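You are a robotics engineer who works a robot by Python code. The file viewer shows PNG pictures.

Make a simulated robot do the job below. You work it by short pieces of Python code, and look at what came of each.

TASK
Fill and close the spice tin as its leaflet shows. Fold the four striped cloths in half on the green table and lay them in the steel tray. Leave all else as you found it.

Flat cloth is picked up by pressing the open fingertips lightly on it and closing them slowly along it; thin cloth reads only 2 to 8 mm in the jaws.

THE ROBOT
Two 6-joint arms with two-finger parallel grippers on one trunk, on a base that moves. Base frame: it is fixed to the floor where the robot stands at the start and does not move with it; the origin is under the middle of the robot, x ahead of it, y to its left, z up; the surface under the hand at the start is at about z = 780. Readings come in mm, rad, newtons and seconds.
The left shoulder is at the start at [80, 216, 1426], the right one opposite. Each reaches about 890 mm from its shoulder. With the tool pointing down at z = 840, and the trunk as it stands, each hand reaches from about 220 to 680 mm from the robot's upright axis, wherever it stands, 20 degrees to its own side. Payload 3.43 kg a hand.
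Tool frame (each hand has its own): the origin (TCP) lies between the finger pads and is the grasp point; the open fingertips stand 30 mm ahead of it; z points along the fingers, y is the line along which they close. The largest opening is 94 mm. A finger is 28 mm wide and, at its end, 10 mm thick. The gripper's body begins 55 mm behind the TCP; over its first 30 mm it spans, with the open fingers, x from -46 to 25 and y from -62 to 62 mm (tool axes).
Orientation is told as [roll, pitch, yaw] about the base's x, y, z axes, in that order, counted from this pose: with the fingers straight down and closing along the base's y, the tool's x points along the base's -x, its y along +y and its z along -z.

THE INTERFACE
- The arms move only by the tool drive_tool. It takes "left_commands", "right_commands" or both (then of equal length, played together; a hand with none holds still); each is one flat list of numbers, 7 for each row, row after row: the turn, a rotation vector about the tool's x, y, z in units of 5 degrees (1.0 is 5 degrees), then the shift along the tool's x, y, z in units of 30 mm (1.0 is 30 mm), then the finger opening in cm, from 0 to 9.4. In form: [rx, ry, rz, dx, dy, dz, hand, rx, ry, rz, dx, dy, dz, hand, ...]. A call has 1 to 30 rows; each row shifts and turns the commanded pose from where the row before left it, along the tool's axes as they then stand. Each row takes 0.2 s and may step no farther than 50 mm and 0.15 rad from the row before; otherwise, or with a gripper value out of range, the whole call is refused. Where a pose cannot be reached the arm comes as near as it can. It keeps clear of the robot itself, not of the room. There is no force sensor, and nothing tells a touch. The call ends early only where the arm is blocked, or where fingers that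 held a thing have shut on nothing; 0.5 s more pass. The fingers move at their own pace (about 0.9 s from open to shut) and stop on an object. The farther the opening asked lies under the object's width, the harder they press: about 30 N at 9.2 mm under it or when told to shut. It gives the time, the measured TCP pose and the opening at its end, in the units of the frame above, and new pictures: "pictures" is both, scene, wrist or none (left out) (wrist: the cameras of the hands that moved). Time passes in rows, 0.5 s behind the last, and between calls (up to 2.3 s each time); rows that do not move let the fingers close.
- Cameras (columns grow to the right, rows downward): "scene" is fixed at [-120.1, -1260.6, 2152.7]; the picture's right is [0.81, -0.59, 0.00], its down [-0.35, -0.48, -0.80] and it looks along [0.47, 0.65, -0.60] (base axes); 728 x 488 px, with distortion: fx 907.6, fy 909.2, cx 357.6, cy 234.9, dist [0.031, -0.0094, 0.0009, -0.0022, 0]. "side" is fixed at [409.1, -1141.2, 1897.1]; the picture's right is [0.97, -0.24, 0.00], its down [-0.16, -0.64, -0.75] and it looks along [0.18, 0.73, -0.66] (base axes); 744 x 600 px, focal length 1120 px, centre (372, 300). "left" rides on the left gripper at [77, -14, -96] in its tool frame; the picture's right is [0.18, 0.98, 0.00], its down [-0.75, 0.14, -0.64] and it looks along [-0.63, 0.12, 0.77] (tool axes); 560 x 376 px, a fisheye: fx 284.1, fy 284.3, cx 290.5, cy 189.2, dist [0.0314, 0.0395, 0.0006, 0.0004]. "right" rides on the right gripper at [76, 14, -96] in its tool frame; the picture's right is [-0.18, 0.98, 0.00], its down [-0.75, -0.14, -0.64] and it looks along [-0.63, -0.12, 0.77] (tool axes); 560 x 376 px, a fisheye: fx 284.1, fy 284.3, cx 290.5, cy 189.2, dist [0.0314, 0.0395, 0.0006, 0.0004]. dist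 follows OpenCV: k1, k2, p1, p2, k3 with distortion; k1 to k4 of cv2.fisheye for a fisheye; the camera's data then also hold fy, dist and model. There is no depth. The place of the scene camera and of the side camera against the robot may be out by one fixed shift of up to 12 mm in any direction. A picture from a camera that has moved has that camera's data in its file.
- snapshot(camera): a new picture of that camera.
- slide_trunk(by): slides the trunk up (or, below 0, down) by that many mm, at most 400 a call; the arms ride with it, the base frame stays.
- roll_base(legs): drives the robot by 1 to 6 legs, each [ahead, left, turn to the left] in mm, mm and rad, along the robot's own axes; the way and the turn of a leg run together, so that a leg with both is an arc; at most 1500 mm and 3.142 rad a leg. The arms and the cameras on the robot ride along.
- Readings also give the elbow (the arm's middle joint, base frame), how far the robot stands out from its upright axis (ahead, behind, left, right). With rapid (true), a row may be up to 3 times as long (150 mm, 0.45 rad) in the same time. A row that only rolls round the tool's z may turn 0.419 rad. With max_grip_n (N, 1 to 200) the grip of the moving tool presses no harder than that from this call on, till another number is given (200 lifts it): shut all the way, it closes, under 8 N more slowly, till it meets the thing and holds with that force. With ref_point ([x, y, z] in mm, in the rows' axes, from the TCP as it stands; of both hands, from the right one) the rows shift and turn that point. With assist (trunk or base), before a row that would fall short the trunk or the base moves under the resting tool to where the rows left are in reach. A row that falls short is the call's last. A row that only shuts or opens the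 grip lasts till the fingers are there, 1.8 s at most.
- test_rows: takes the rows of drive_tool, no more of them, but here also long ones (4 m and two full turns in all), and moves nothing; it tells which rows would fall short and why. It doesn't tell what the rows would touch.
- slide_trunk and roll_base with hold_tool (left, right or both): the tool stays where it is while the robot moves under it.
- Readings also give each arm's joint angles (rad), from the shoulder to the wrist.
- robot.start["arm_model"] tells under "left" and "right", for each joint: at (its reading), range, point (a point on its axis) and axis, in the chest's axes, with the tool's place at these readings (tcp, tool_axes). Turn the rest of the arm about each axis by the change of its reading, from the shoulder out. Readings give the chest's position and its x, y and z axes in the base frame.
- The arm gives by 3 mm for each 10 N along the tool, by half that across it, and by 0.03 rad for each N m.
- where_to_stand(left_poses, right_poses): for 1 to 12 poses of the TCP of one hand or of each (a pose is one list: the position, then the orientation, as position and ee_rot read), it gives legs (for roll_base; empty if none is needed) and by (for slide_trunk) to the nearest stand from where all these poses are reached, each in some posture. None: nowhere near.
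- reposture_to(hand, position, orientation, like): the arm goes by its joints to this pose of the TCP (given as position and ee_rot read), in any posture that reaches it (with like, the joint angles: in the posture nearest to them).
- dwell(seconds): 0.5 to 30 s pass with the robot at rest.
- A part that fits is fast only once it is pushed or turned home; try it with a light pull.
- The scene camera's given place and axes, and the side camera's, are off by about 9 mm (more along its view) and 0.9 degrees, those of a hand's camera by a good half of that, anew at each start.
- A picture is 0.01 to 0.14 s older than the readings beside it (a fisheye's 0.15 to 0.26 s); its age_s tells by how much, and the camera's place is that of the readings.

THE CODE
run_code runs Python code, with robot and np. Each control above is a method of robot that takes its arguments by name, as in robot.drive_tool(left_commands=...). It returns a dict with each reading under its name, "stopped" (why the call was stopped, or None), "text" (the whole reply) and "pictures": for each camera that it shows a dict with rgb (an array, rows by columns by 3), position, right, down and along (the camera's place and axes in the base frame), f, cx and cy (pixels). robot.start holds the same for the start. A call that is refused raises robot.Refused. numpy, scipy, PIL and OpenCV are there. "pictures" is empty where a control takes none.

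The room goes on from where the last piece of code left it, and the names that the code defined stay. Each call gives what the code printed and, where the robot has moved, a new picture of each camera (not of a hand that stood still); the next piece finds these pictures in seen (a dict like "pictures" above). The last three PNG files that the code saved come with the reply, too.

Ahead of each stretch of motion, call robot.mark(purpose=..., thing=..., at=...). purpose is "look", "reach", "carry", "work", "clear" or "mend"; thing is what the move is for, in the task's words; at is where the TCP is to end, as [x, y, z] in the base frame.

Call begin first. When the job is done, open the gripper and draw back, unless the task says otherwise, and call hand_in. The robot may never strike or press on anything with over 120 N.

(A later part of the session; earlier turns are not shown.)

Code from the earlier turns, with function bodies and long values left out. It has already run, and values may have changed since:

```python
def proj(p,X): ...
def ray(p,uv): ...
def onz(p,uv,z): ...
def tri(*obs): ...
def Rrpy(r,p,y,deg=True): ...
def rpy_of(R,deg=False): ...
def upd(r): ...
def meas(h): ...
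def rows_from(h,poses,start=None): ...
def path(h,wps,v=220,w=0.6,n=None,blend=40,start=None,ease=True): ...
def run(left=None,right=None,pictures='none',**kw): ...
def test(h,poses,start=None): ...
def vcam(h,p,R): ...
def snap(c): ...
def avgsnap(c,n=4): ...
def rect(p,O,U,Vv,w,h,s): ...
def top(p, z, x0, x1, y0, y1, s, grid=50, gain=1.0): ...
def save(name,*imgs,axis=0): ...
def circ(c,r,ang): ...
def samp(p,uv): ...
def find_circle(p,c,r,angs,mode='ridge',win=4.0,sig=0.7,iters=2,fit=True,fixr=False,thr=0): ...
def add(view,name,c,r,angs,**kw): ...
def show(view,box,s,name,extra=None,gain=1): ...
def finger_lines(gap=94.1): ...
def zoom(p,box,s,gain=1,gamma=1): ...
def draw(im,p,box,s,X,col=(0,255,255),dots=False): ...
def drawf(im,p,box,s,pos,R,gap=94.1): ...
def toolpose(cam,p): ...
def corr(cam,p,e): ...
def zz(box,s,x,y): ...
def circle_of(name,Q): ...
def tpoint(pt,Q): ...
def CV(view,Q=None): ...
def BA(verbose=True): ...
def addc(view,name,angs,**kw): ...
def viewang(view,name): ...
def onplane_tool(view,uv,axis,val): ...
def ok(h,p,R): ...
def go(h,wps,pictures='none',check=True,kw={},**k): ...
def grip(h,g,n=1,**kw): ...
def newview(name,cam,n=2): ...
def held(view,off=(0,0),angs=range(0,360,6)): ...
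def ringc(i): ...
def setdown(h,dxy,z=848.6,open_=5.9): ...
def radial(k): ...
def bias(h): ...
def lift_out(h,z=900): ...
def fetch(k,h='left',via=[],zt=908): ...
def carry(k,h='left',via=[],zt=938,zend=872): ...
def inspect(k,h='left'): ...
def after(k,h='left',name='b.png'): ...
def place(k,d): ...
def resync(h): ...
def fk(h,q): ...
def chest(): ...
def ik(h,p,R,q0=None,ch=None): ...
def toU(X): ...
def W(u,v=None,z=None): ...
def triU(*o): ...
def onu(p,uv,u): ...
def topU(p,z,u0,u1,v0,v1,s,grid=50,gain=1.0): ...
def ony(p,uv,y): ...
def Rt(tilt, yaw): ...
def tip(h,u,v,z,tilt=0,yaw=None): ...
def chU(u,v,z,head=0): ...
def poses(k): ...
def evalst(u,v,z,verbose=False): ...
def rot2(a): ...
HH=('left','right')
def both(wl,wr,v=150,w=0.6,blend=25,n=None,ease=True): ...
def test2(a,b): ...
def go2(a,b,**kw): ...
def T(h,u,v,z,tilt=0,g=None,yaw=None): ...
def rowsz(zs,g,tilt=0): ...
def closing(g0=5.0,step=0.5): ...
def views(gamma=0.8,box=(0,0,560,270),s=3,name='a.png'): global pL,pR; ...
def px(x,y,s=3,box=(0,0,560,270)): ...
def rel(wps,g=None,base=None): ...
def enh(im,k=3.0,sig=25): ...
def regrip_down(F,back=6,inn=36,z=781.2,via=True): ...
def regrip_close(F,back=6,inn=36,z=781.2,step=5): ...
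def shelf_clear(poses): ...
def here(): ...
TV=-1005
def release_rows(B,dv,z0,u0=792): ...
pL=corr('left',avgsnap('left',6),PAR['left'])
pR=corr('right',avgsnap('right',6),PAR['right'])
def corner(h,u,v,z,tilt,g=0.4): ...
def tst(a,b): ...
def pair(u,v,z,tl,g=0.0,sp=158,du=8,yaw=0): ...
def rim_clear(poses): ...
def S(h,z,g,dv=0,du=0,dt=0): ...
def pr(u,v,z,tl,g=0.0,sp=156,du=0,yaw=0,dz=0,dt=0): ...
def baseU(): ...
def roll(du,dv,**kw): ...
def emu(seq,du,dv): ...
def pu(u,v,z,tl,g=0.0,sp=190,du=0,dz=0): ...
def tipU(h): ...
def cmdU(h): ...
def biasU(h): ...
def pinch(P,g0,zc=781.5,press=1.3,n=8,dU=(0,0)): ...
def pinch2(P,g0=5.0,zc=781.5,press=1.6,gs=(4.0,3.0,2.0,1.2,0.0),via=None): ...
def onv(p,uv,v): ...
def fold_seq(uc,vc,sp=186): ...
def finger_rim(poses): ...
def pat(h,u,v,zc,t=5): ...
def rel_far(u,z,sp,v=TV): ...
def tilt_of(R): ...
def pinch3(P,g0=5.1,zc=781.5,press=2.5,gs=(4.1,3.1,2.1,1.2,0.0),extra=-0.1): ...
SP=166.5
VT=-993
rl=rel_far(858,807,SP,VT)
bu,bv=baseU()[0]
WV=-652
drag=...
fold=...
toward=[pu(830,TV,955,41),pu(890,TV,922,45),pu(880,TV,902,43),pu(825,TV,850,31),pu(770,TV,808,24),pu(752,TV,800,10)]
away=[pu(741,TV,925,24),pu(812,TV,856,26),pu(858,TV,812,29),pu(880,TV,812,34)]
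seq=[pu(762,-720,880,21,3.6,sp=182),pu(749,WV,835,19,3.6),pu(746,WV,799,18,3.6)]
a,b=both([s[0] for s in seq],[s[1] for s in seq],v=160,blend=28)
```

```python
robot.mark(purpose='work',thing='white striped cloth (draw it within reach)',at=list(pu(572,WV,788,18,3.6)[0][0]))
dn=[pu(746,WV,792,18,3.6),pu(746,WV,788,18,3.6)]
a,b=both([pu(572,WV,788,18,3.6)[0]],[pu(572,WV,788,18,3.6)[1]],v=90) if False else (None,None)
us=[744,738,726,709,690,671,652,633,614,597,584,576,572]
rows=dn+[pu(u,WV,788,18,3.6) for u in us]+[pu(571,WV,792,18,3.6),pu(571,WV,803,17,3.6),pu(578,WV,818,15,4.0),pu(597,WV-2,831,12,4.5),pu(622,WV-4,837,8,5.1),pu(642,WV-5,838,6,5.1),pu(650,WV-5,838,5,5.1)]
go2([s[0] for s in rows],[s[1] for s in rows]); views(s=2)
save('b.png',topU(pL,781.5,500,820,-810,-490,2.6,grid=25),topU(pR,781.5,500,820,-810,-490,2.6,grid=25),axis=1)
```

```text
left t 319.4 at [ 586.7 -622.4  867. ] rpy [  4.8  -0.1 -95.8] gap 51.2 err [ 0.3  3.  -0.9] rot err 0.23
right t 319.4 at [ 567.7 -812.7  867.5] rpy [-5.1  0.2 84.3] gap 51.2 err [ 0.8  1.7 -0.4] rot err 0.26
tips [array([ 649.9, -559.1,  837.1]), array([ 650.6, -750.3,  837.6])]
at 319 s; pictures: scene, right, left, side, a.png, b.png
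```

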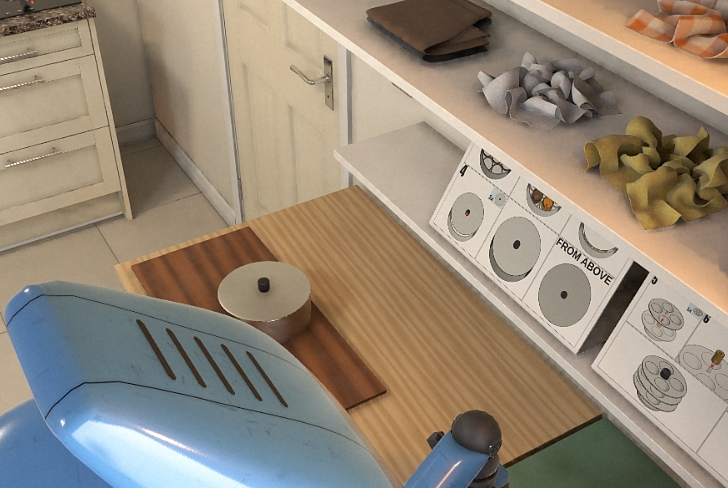

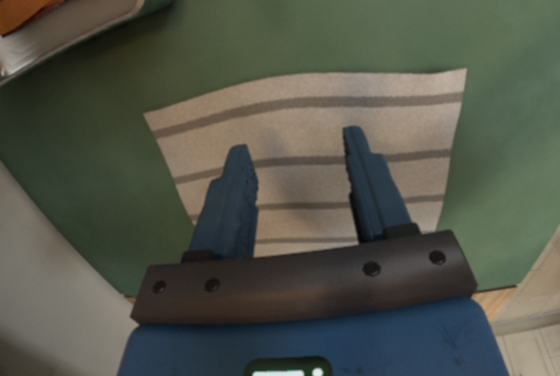

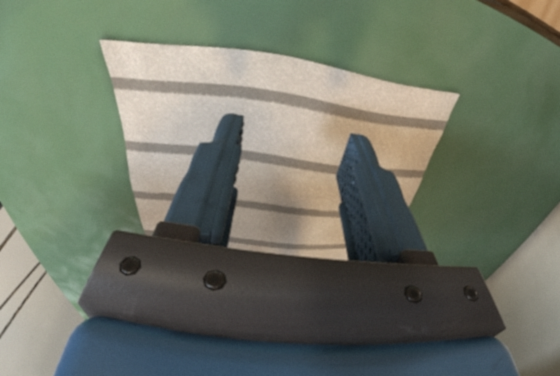

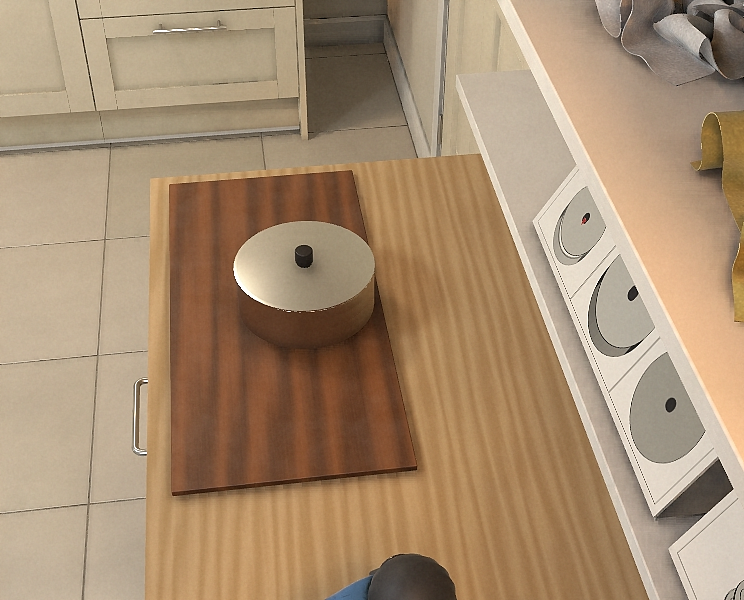

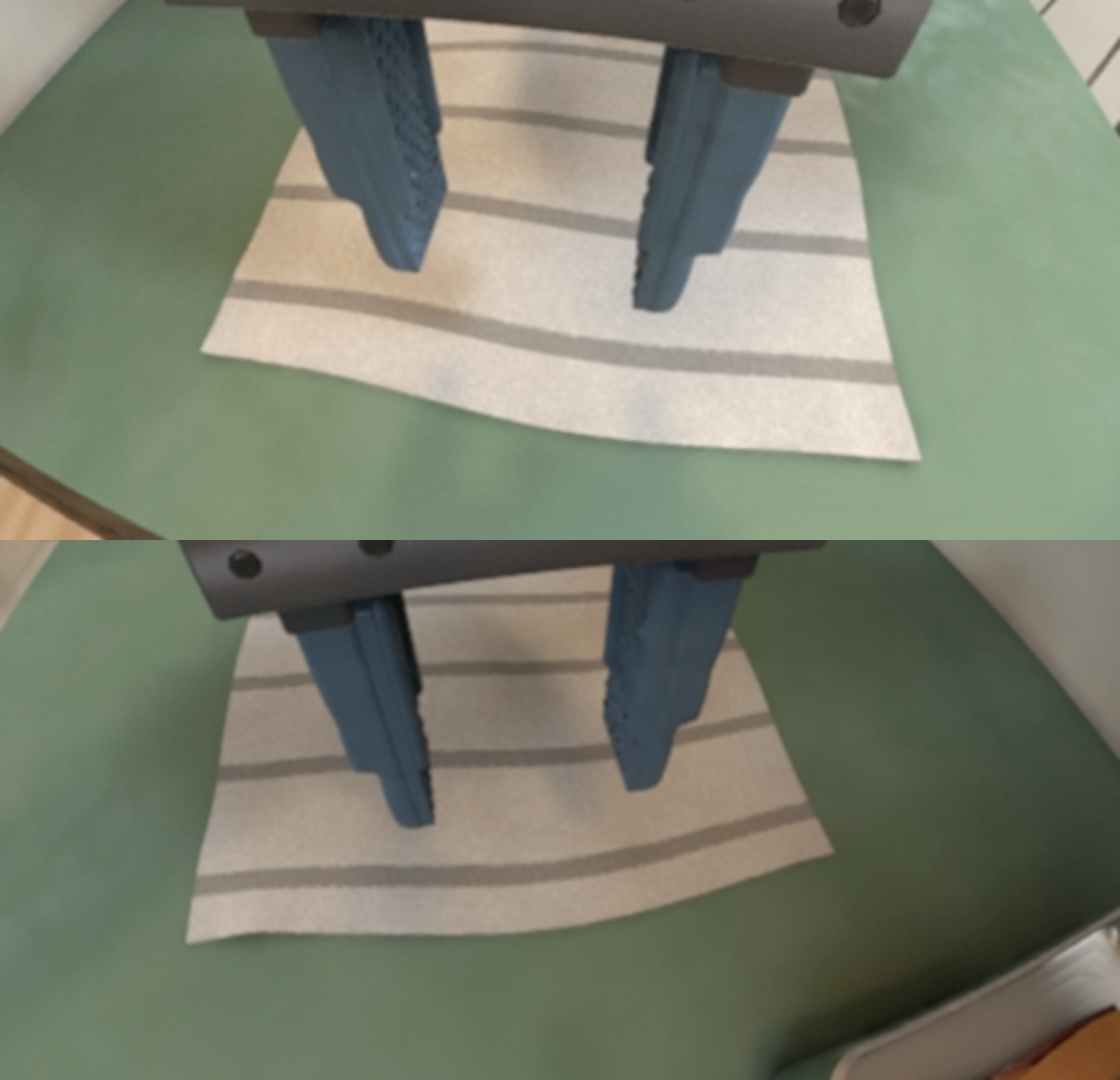

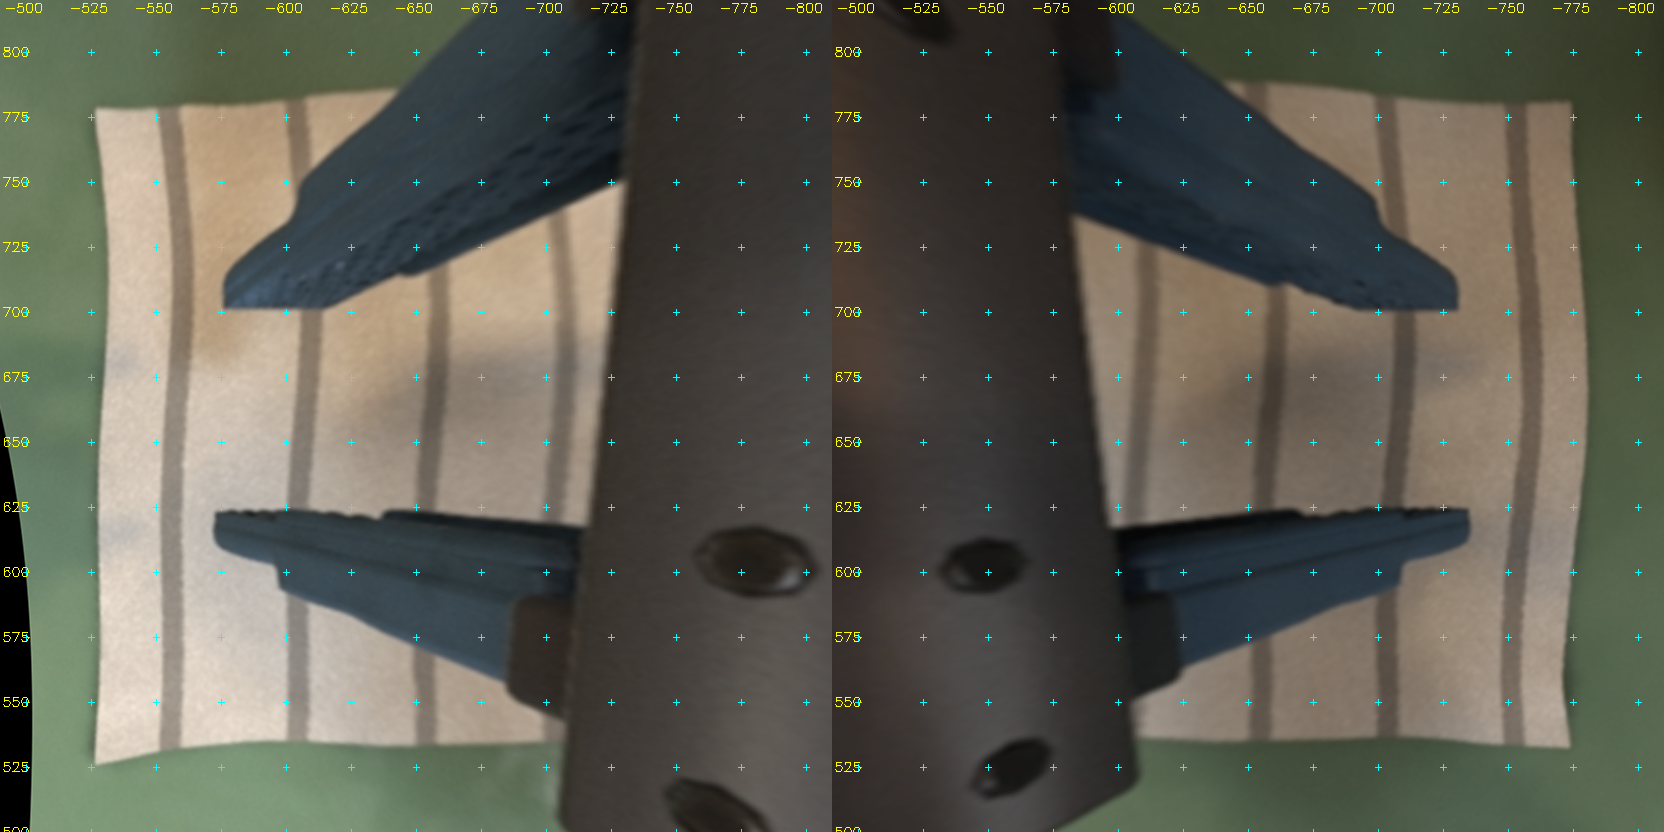

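```python
P=dict(left=(658.5,-558),right=(661.5,-750.5))
robot.mark(purpose='reach',thing='white striped cloth (middle line)',at=list(T('left',*P['left'],781,0,5)[0]))
pinch3(P); views(s=2)
save('b.png',topU(pL,781.5,520,800,-660,-500,4,grid=25),topU(pR,781.5,520,800,-810,-650,4,grid=25,gain=1.1),axis=1)
```

```text
{'left': np.float64(0.08698801480337401), 'right': np.float64(-0.1998093379988383)} {'left': array([-0.1,  2.9, -0.9]), 'right': array([ 0.6,  1.7, -0.4])}
left t 328.3 at [ 598.8 -622.9  811.6] rpy [  0.3   0.  -95.8] gap 2.3 err [1.2 2.5 1.7] rot err 0.22
right t 328.3 at [ 581.4 -813.7  811.4] rpy [-0.1  0.1 84.3] gap 3.6 err [1.  2.2 2. ] rot err 0.37
tips [array([ 659.6, -558.3,  781.6]), array([ 661.8, -749.9,  781.4])]
at 328 s; pictures: scene, right, left, side, a.png, b.png
```

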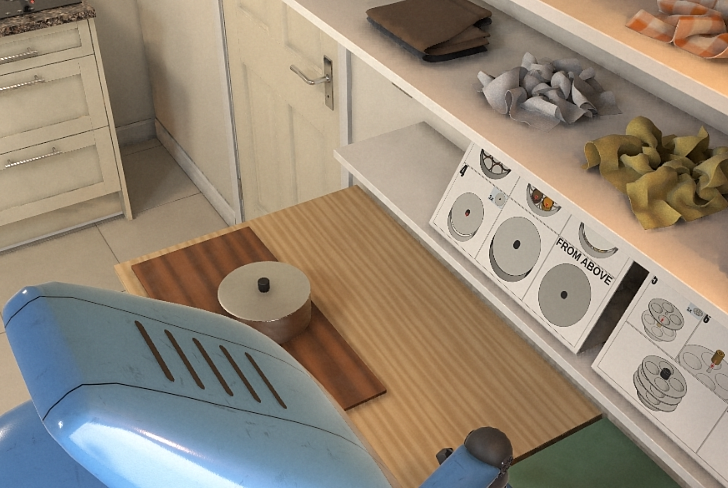

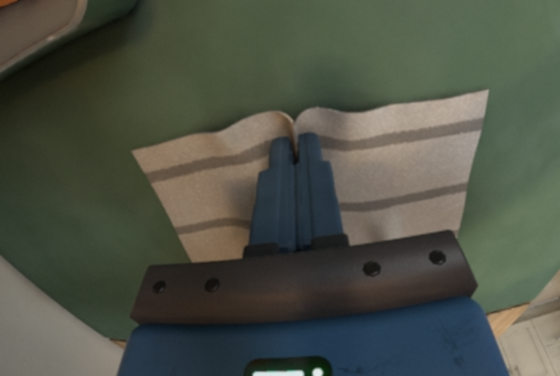

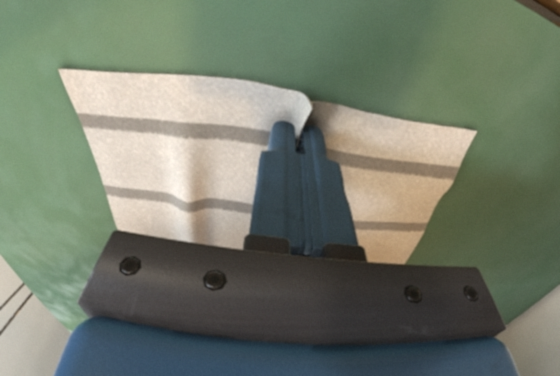

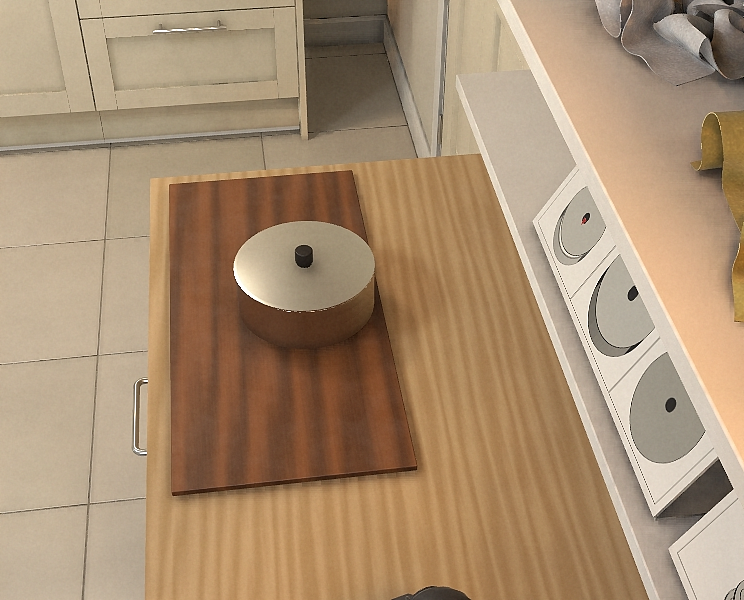

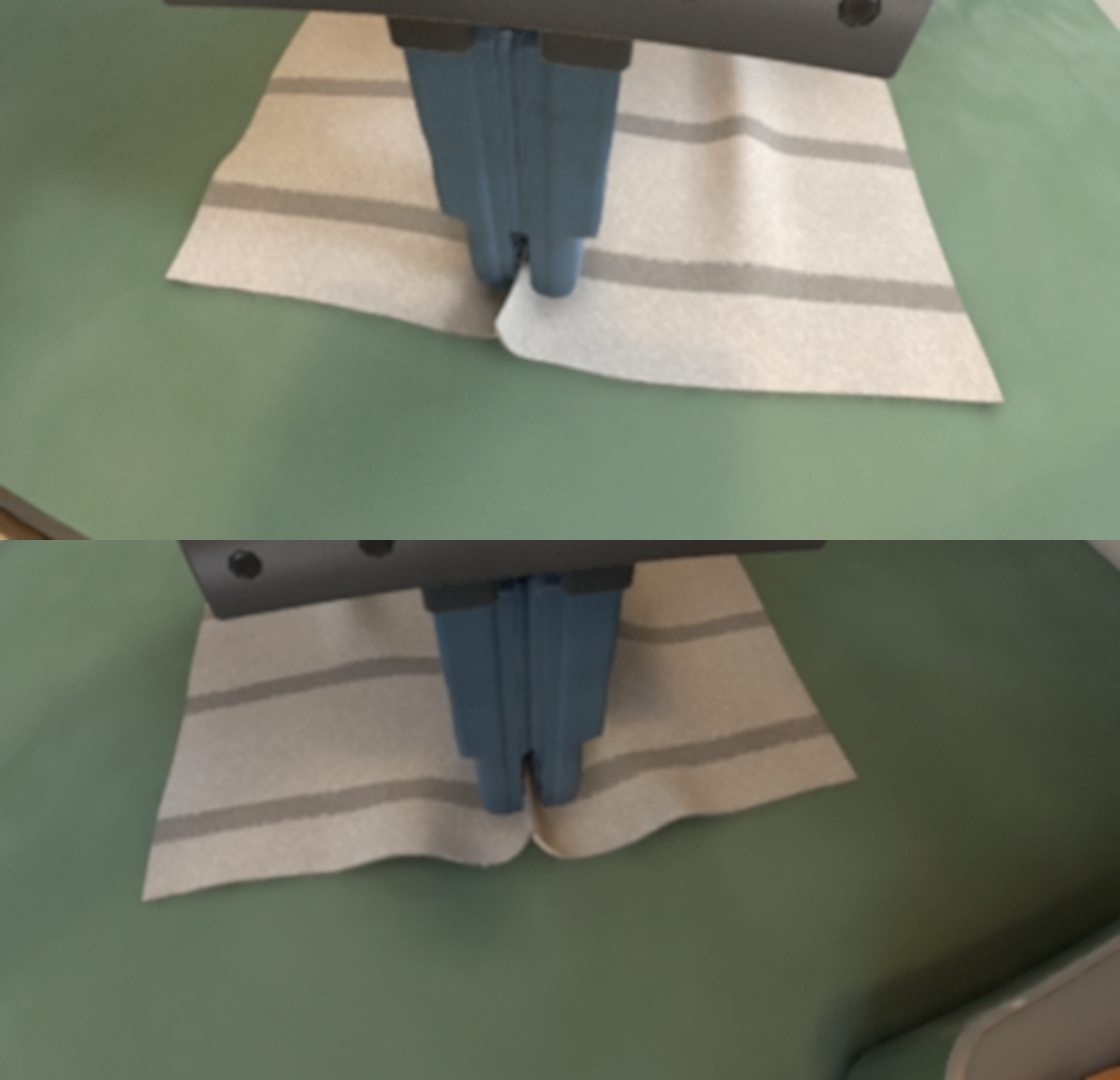

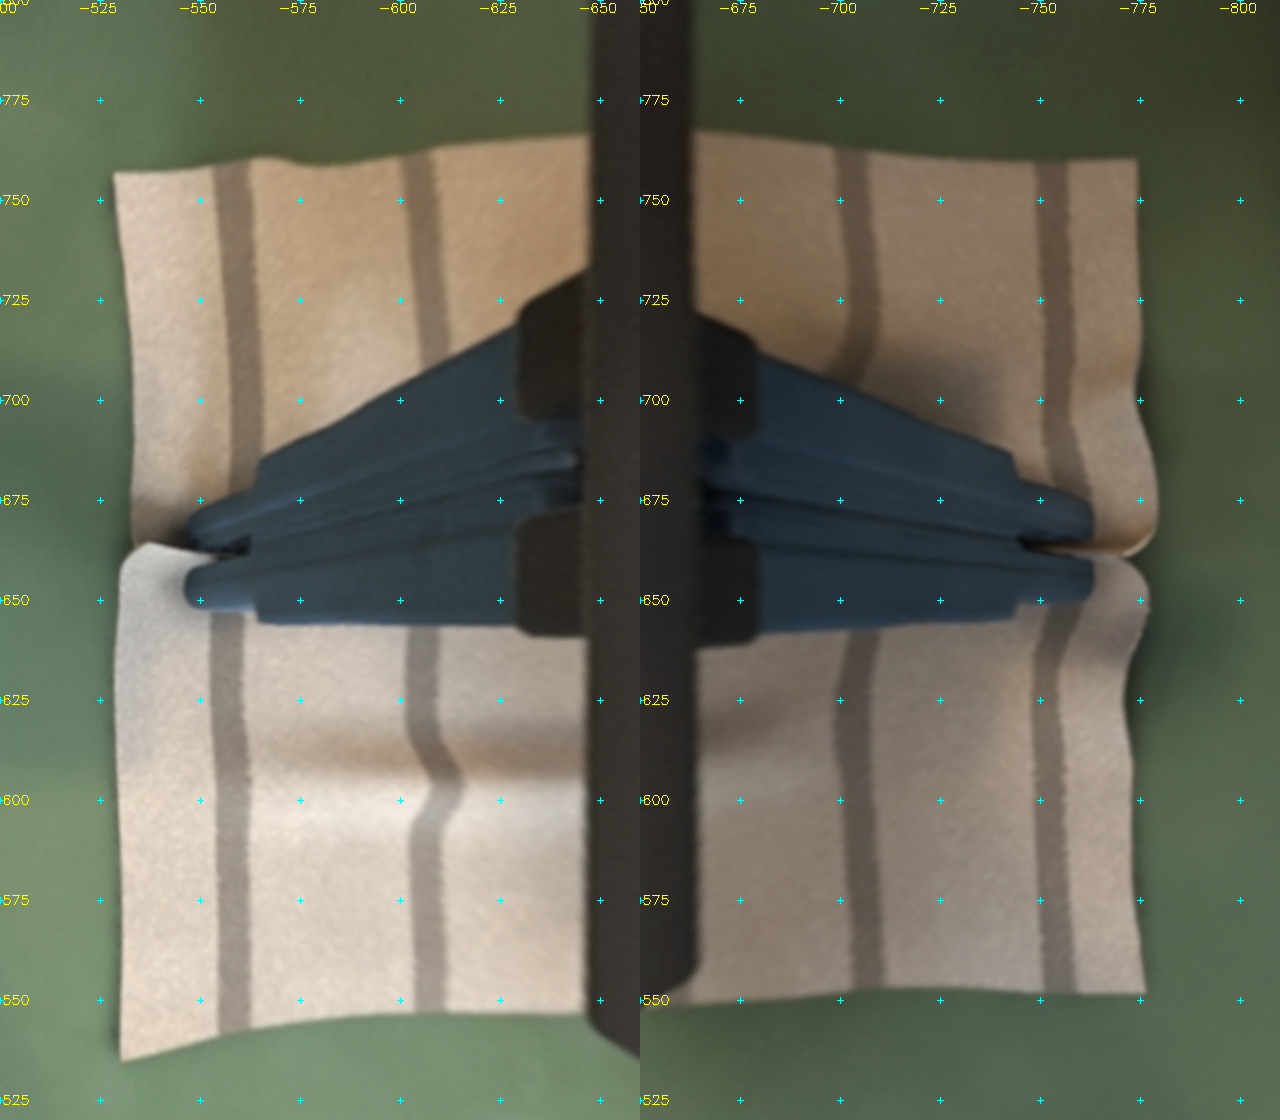

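```python
V0=-656.5; SP=191.5
seq=[pu(661,V0,815,3,sp=SP,du=2),pu(688,V0,878,16,sp=SP,du=1),pu(745,V0-5,922,27,sp=SP),pu(768,V0-8,917,29,sp=SP),pu(755,V0-8,896,26,sp=SP),pu(700,V0-8,843,19,sp=SP),pu(642,V0-8,792,15,sp=SP)]
a,b=both([s[0] for s in seq],[s[1] for s in seq],v=125,blend=20); print(len(a),shelf_clear(a+b),rim_clear(a+b))
robot.mark(purpose='work',thing='white striped cloth (fold in half on the green table)',at=list(seq[-1][0][0]))
go2(a,b); views(s=2)
save('b.png',topU(pL,782.5,600,800,-670,-510,4,grid=25),topU(pR,782.5,600,800,-820,-660,4,grid=25,gain=1.1),axis=1)
for u,z,tl in ((880,940,47),(880,940,50),(882,932,47),(870,922,44),(850,955,46),(820,962,41)):
    s=[pu(760,-850,965,34),pu(u,TV,z,tl,sp=SP)]
    print(u,z,tl,shelf_clear(s[1]),tst([x[0] for x in s],[x[1] for x in s])[:150])
```

```text
16 (68, 542) 83
left t 332.0 at [ 573.1 -628.1  820.2] rpy [ 15.2  -0.1 -96.1] gap 2.3 err [ 0.5  2.6 -0.8] rot err 0.30
right t 332.0 at [ 553.4 -819.2  820.2] rpy [-15.1   0.1  84.2] gap 2.3 err [ 0.4  2.  -0.8] rot err 0.20
tips [array([ 642.3, -566.2,  791.2]), array([ 642.2, -758.2,  791.2])]
880 940 47 (14, 201) every row is in reach
880 940 50 (23, 201) every row is in reach
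882 932 47 (16, 201) every row is in reach
870 922 44 (24, 201) every row is in reach
850 955 46 (10, 201) every row is in reach
820 962 41 (25, 201) every row is in reach
at 332 s; pictures: scene, right, left, side, a.png, b.png
```

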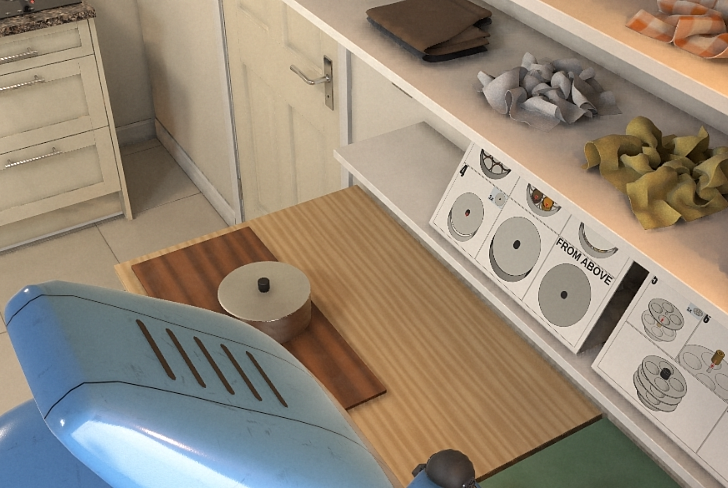

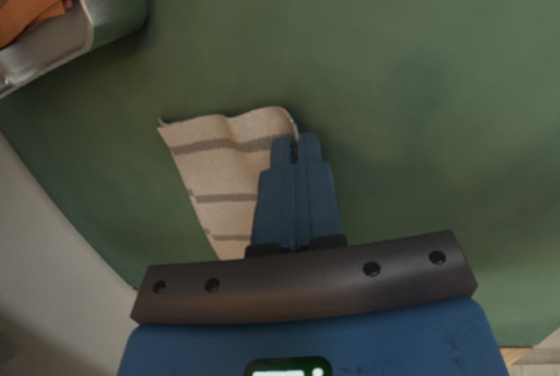

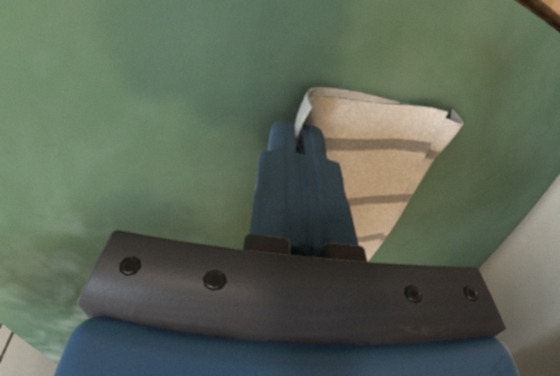

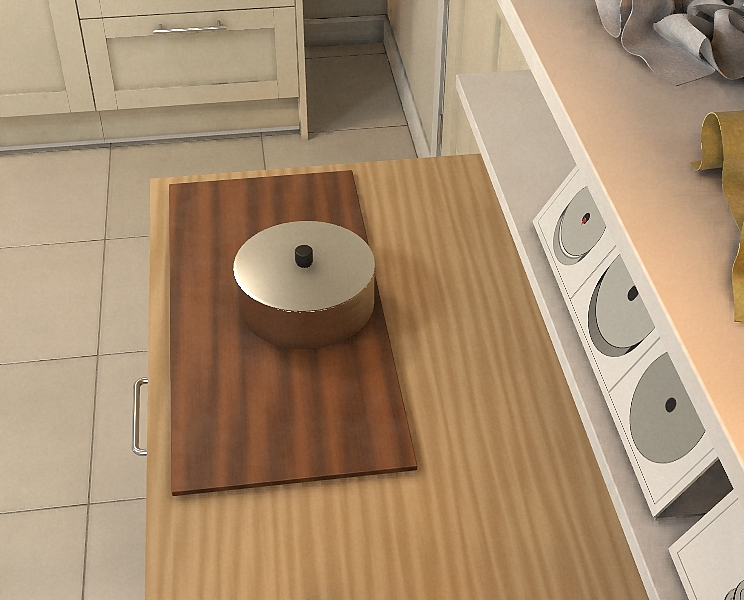

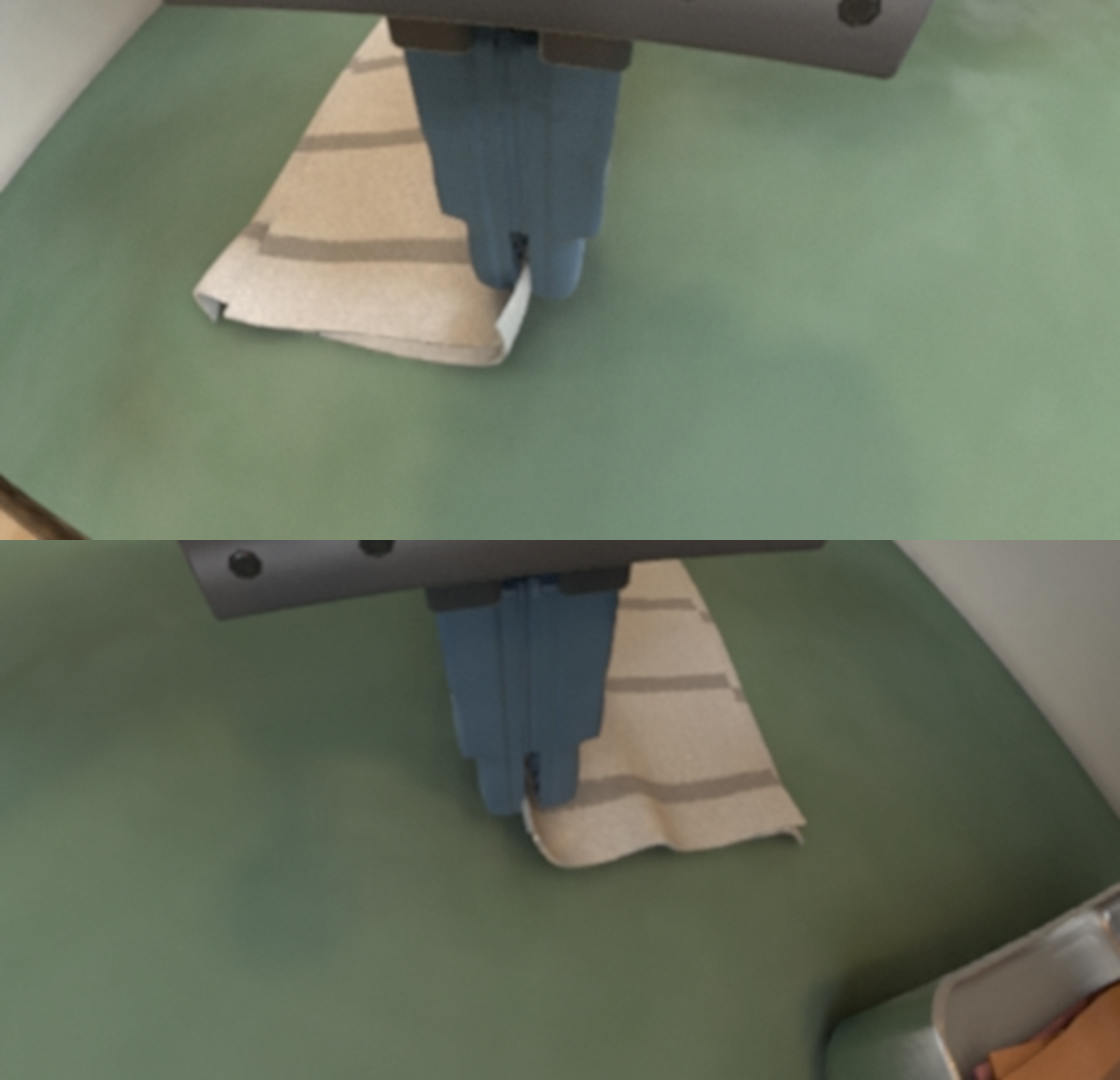

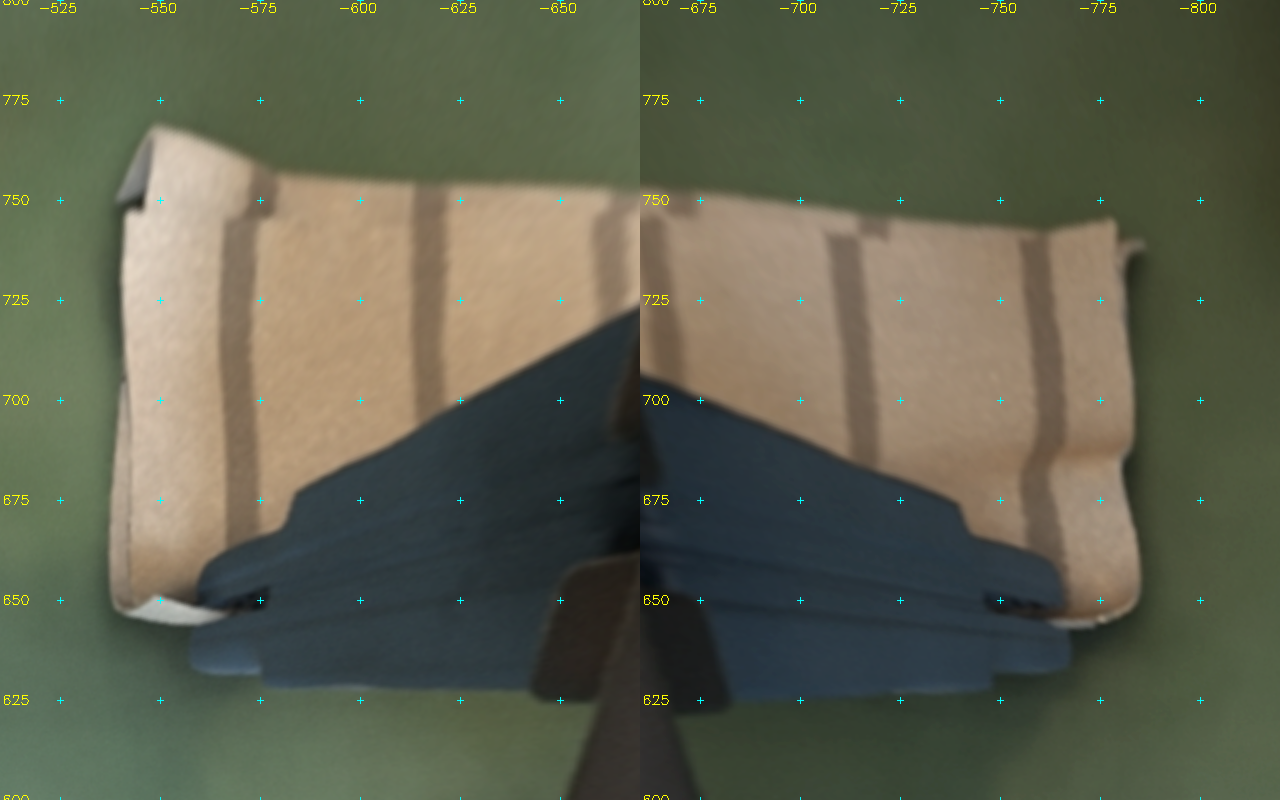

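```python
seq=[pu(650,V0-10,865,17,sp=SP),pu(680,-705,950,27,sp=SP),pu(730,-830,968,33,sp=SP),pu(790,-965,965,42,sp=SP),pu(840,TV,951,49,sp=SP),pu(882,TV,941,51,sp=SP),pu(876,TV,930,48,sp=SP),pu(850,TV,912,42,sp=SP),pu(802,TV,861,31,sp=SP),pu(768,TV,824,24,sp=SP),pu(758,TV,814,22,sp=SP)]
a,b=both([s[0] for s in seq],[s[1] for s in seq],v=135,w=0.5,blend=20); print(len(a),shelf_clear(a+b),rim_clear(a+b),finger_rim(a[-4:]))
ok=shelf_clear(a+b)[0]>=13
t2=tst([a[29]]+a[30:],[b[29]]+b[30:]) if len(a)>30 else 'every'; print(t2[:200])
if ok and t2.startswith('every'):
    robot.mark(purpose='carry',thing='white striped cloth (folded) to the steel tray',at=list(seq[-1][0][0]))
    go2(a,b); views(box=(100,10,520,260),s=3)
    save('b.png',topU(pL,802,690,950,-1010,-830,4,grid=25),topU(pR,802,690,950,-1180,-1000,4,grid=25,gain=1.3),axis=1)
```

```text
29 (21, 201) 62 14.5
every
left t 338.7 at [ 650.3 -979.   841.7] rpy [ 22.2  -0.1 -96. ] gap 2.3 err [ 0.6  2.  -0.1] rot err 0.25
right t 338.7 at [  631.1 -1169.7   842.2] rpy [-22.    0.2  84. ] gap 2.3 err [1.  1.8 0.4] rot err 0.21
tips [array([ 758.5, -907.3,  813.9]), array([  758.8, -1099. ,   814.4])]
at 339 s; pictures: scene, right, left, side, a.png, b.png
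```

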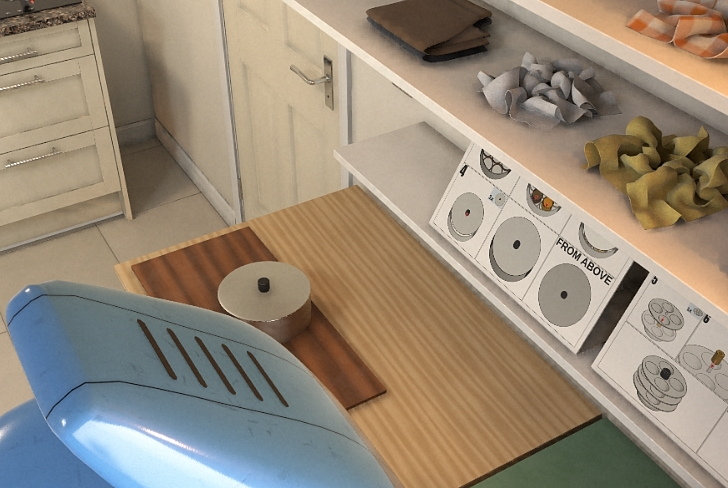

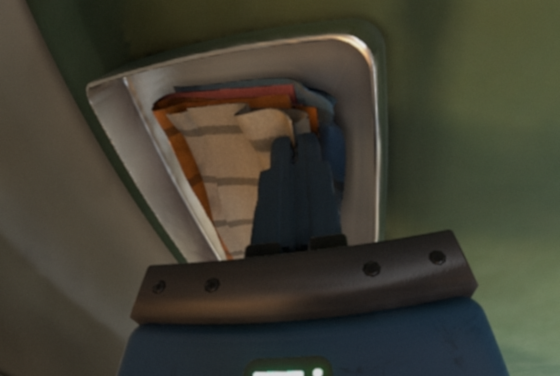

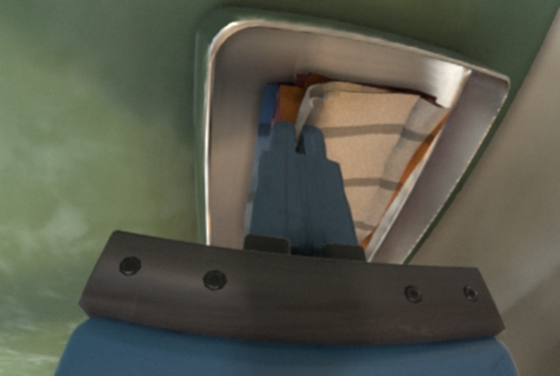

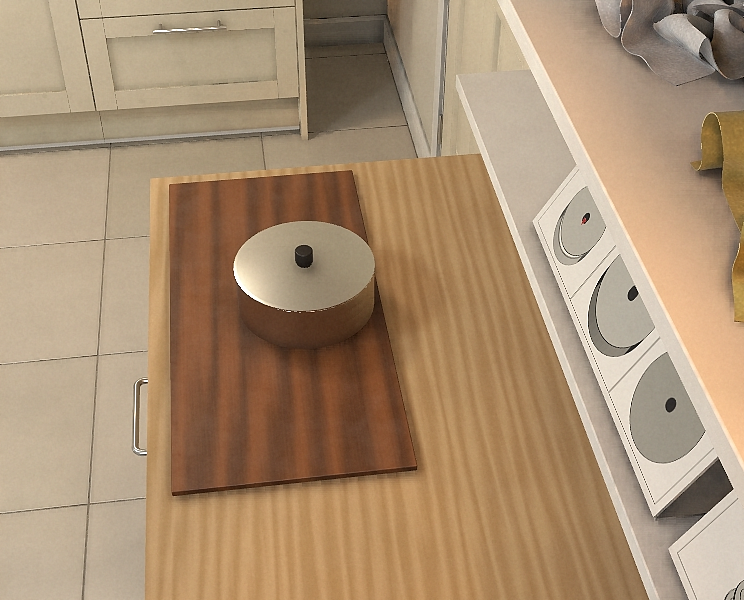

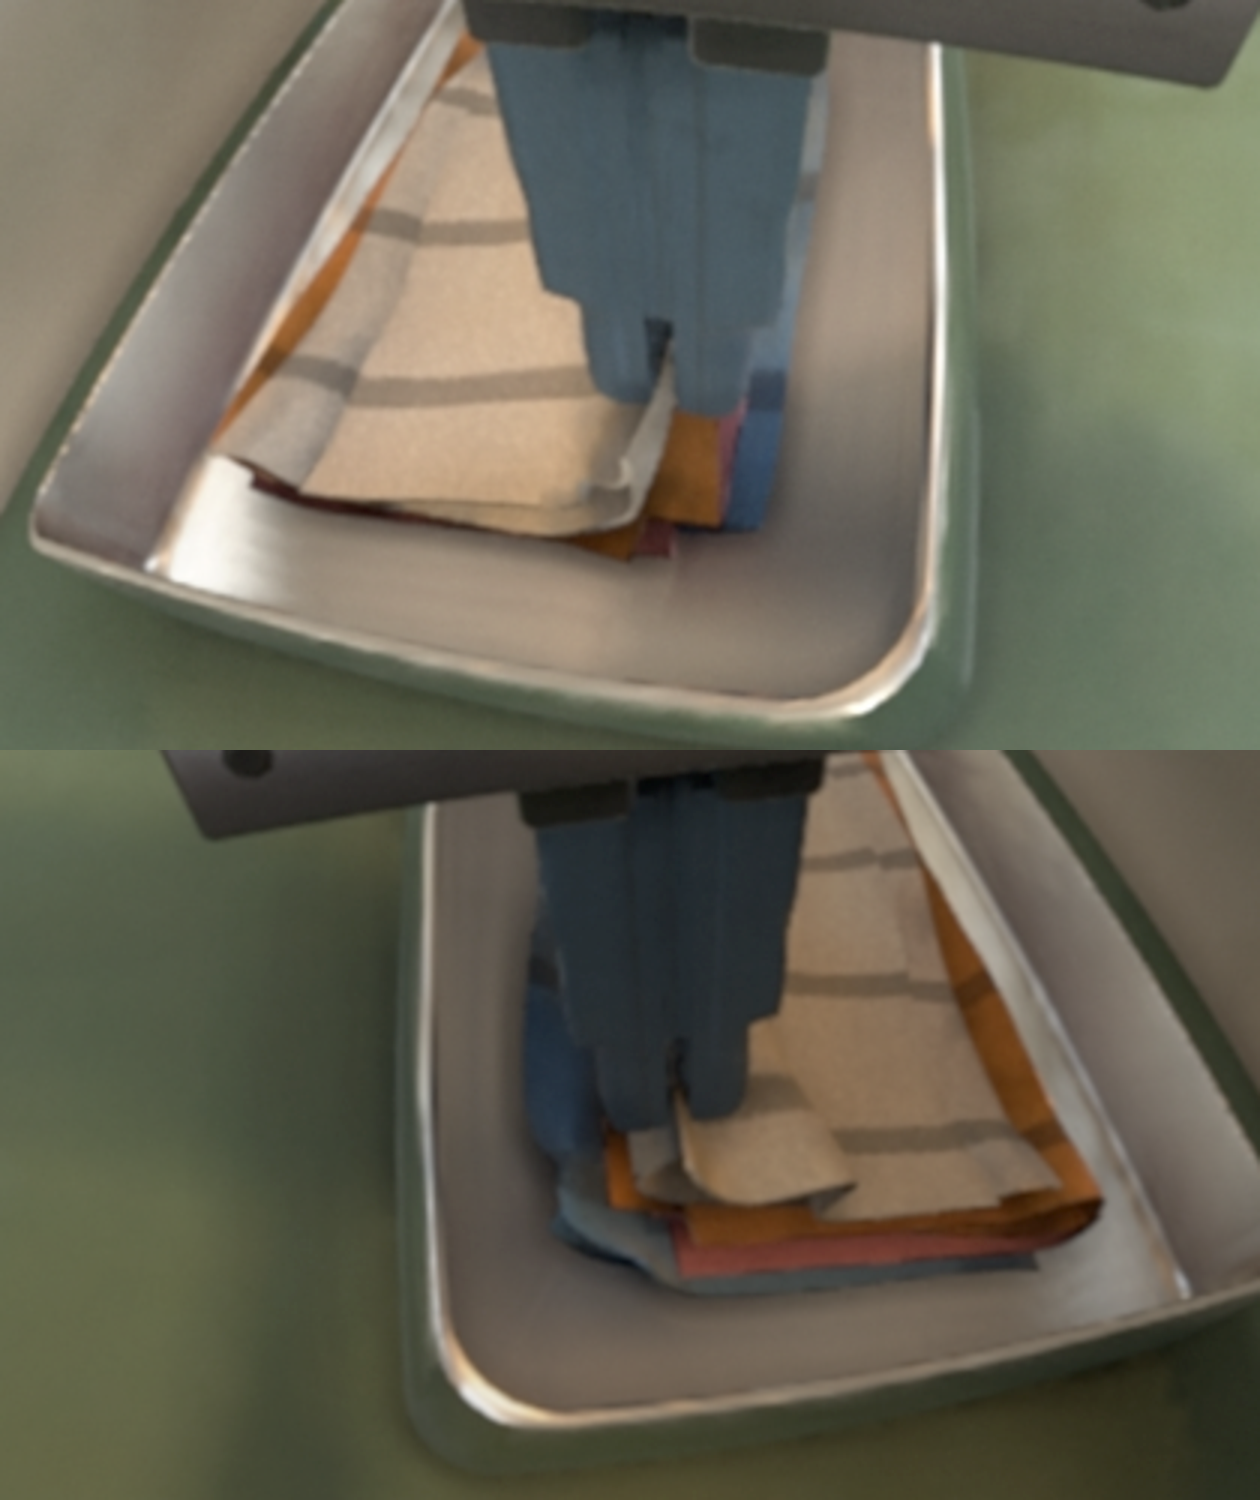

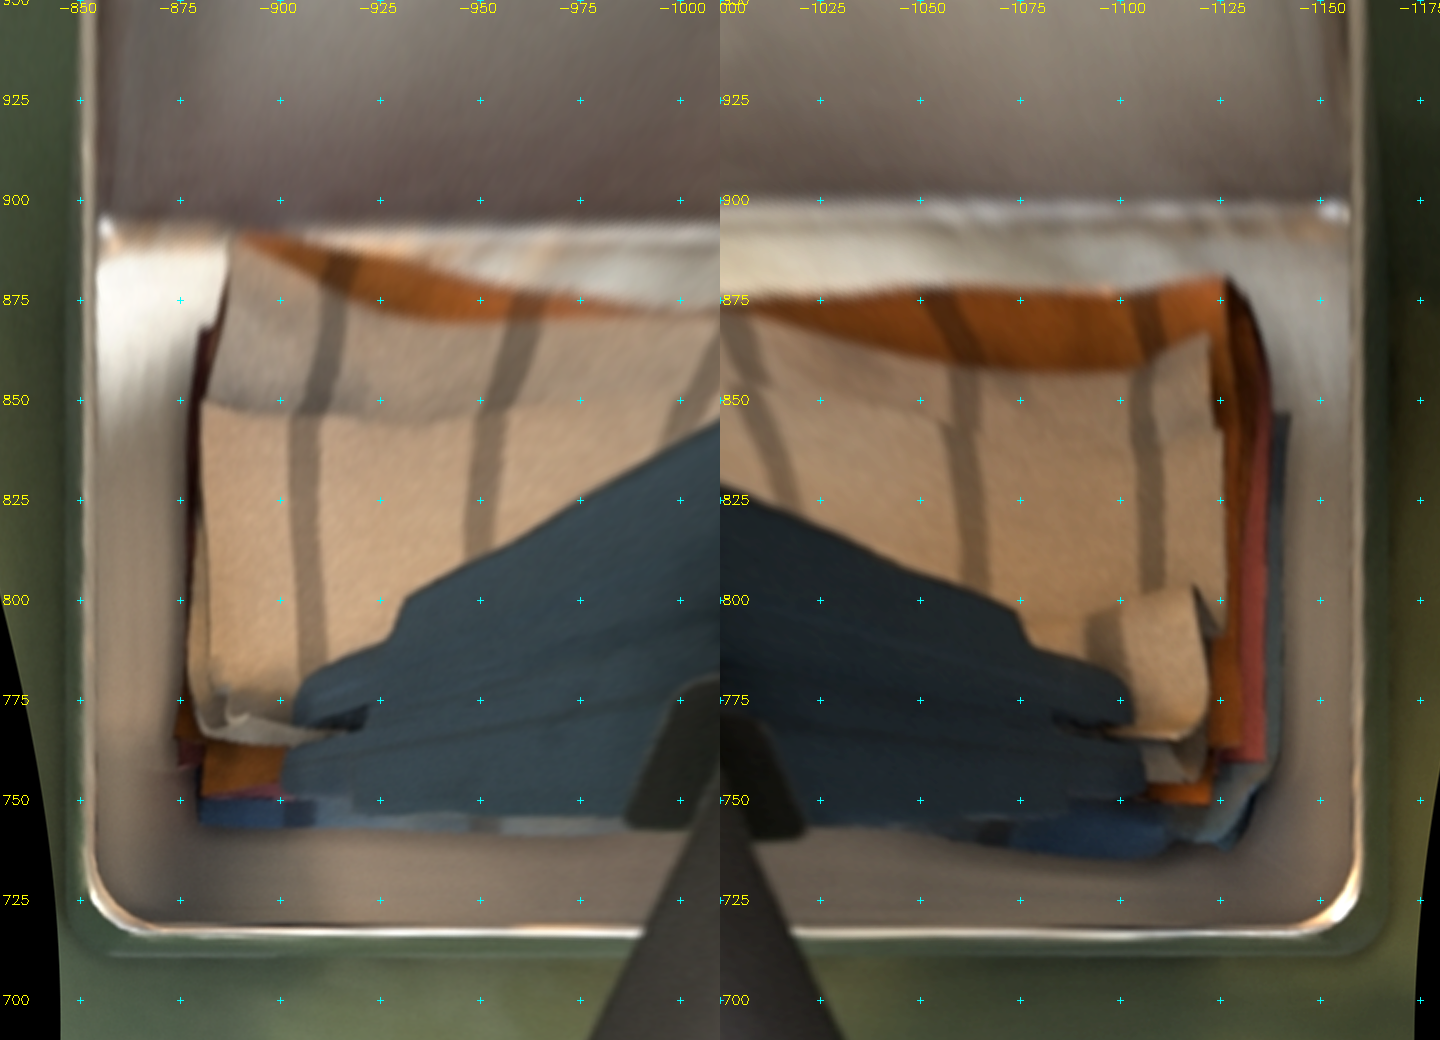

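```python
pL1,pR1=pL,pR
rl=[pu(755.5,TV,814,21,0,sp=SP,du=-2),pu(752,TV,813.5,20,0,sp=SP,du=-6),pu(750.5,TV,813,19,0,sp=SP,du=-7),pu(750.5,TV,814.5,19,1.4,sp=SP,du=-7),pu(750.5,TV,817.5,19,1.6,sp=SP,du=-7),pu(751,TV,824,18,1.6,sp=SP,du=-7),pu(752,TV,838,17,1.6,sp=SP,du=-7),pu(754,TV,852,16,1.6,sp=SP,du=-7),pu(755,TV,860,15,1.6,sp=SP,du=-7)]
a=[s[0] for s in rl]; b=[s[1] for s in rl]; print(finger_rim(a+b))
robot.mark(purpose='clear',thing='white striped cloth',at=list(a[-1][0]))
go2(a,b); views(box=(100,10,520,260),s=3)
save('b.png',topU(pL,802,690,950,-1010,-830,4,grid=25),topU(pR,802,690,950,-1180,-1000,4,grid=25,gain=1.3),axis=1)
```

```text
3.6
left t 340.9 at [ 654.3 -978.3  888.3] rpy [ 14.9  -0.2 -96. ] gap 16.2 err [ 0.7  3.1 -0.7] rot err 0.25
right t 340.9 at [  628.1 -1170.    888.7] rpy [-15.1   0.   84.1] gap 16.2 err [ 1.   1.2 -0.3] rot err 0.13
tips [array([ 758.8, -906.2,  859.3]), array([  752.5, -1099.5,   859.7])]
at 341 s; pictures: scene, right, left, side, a.png, b.png
```

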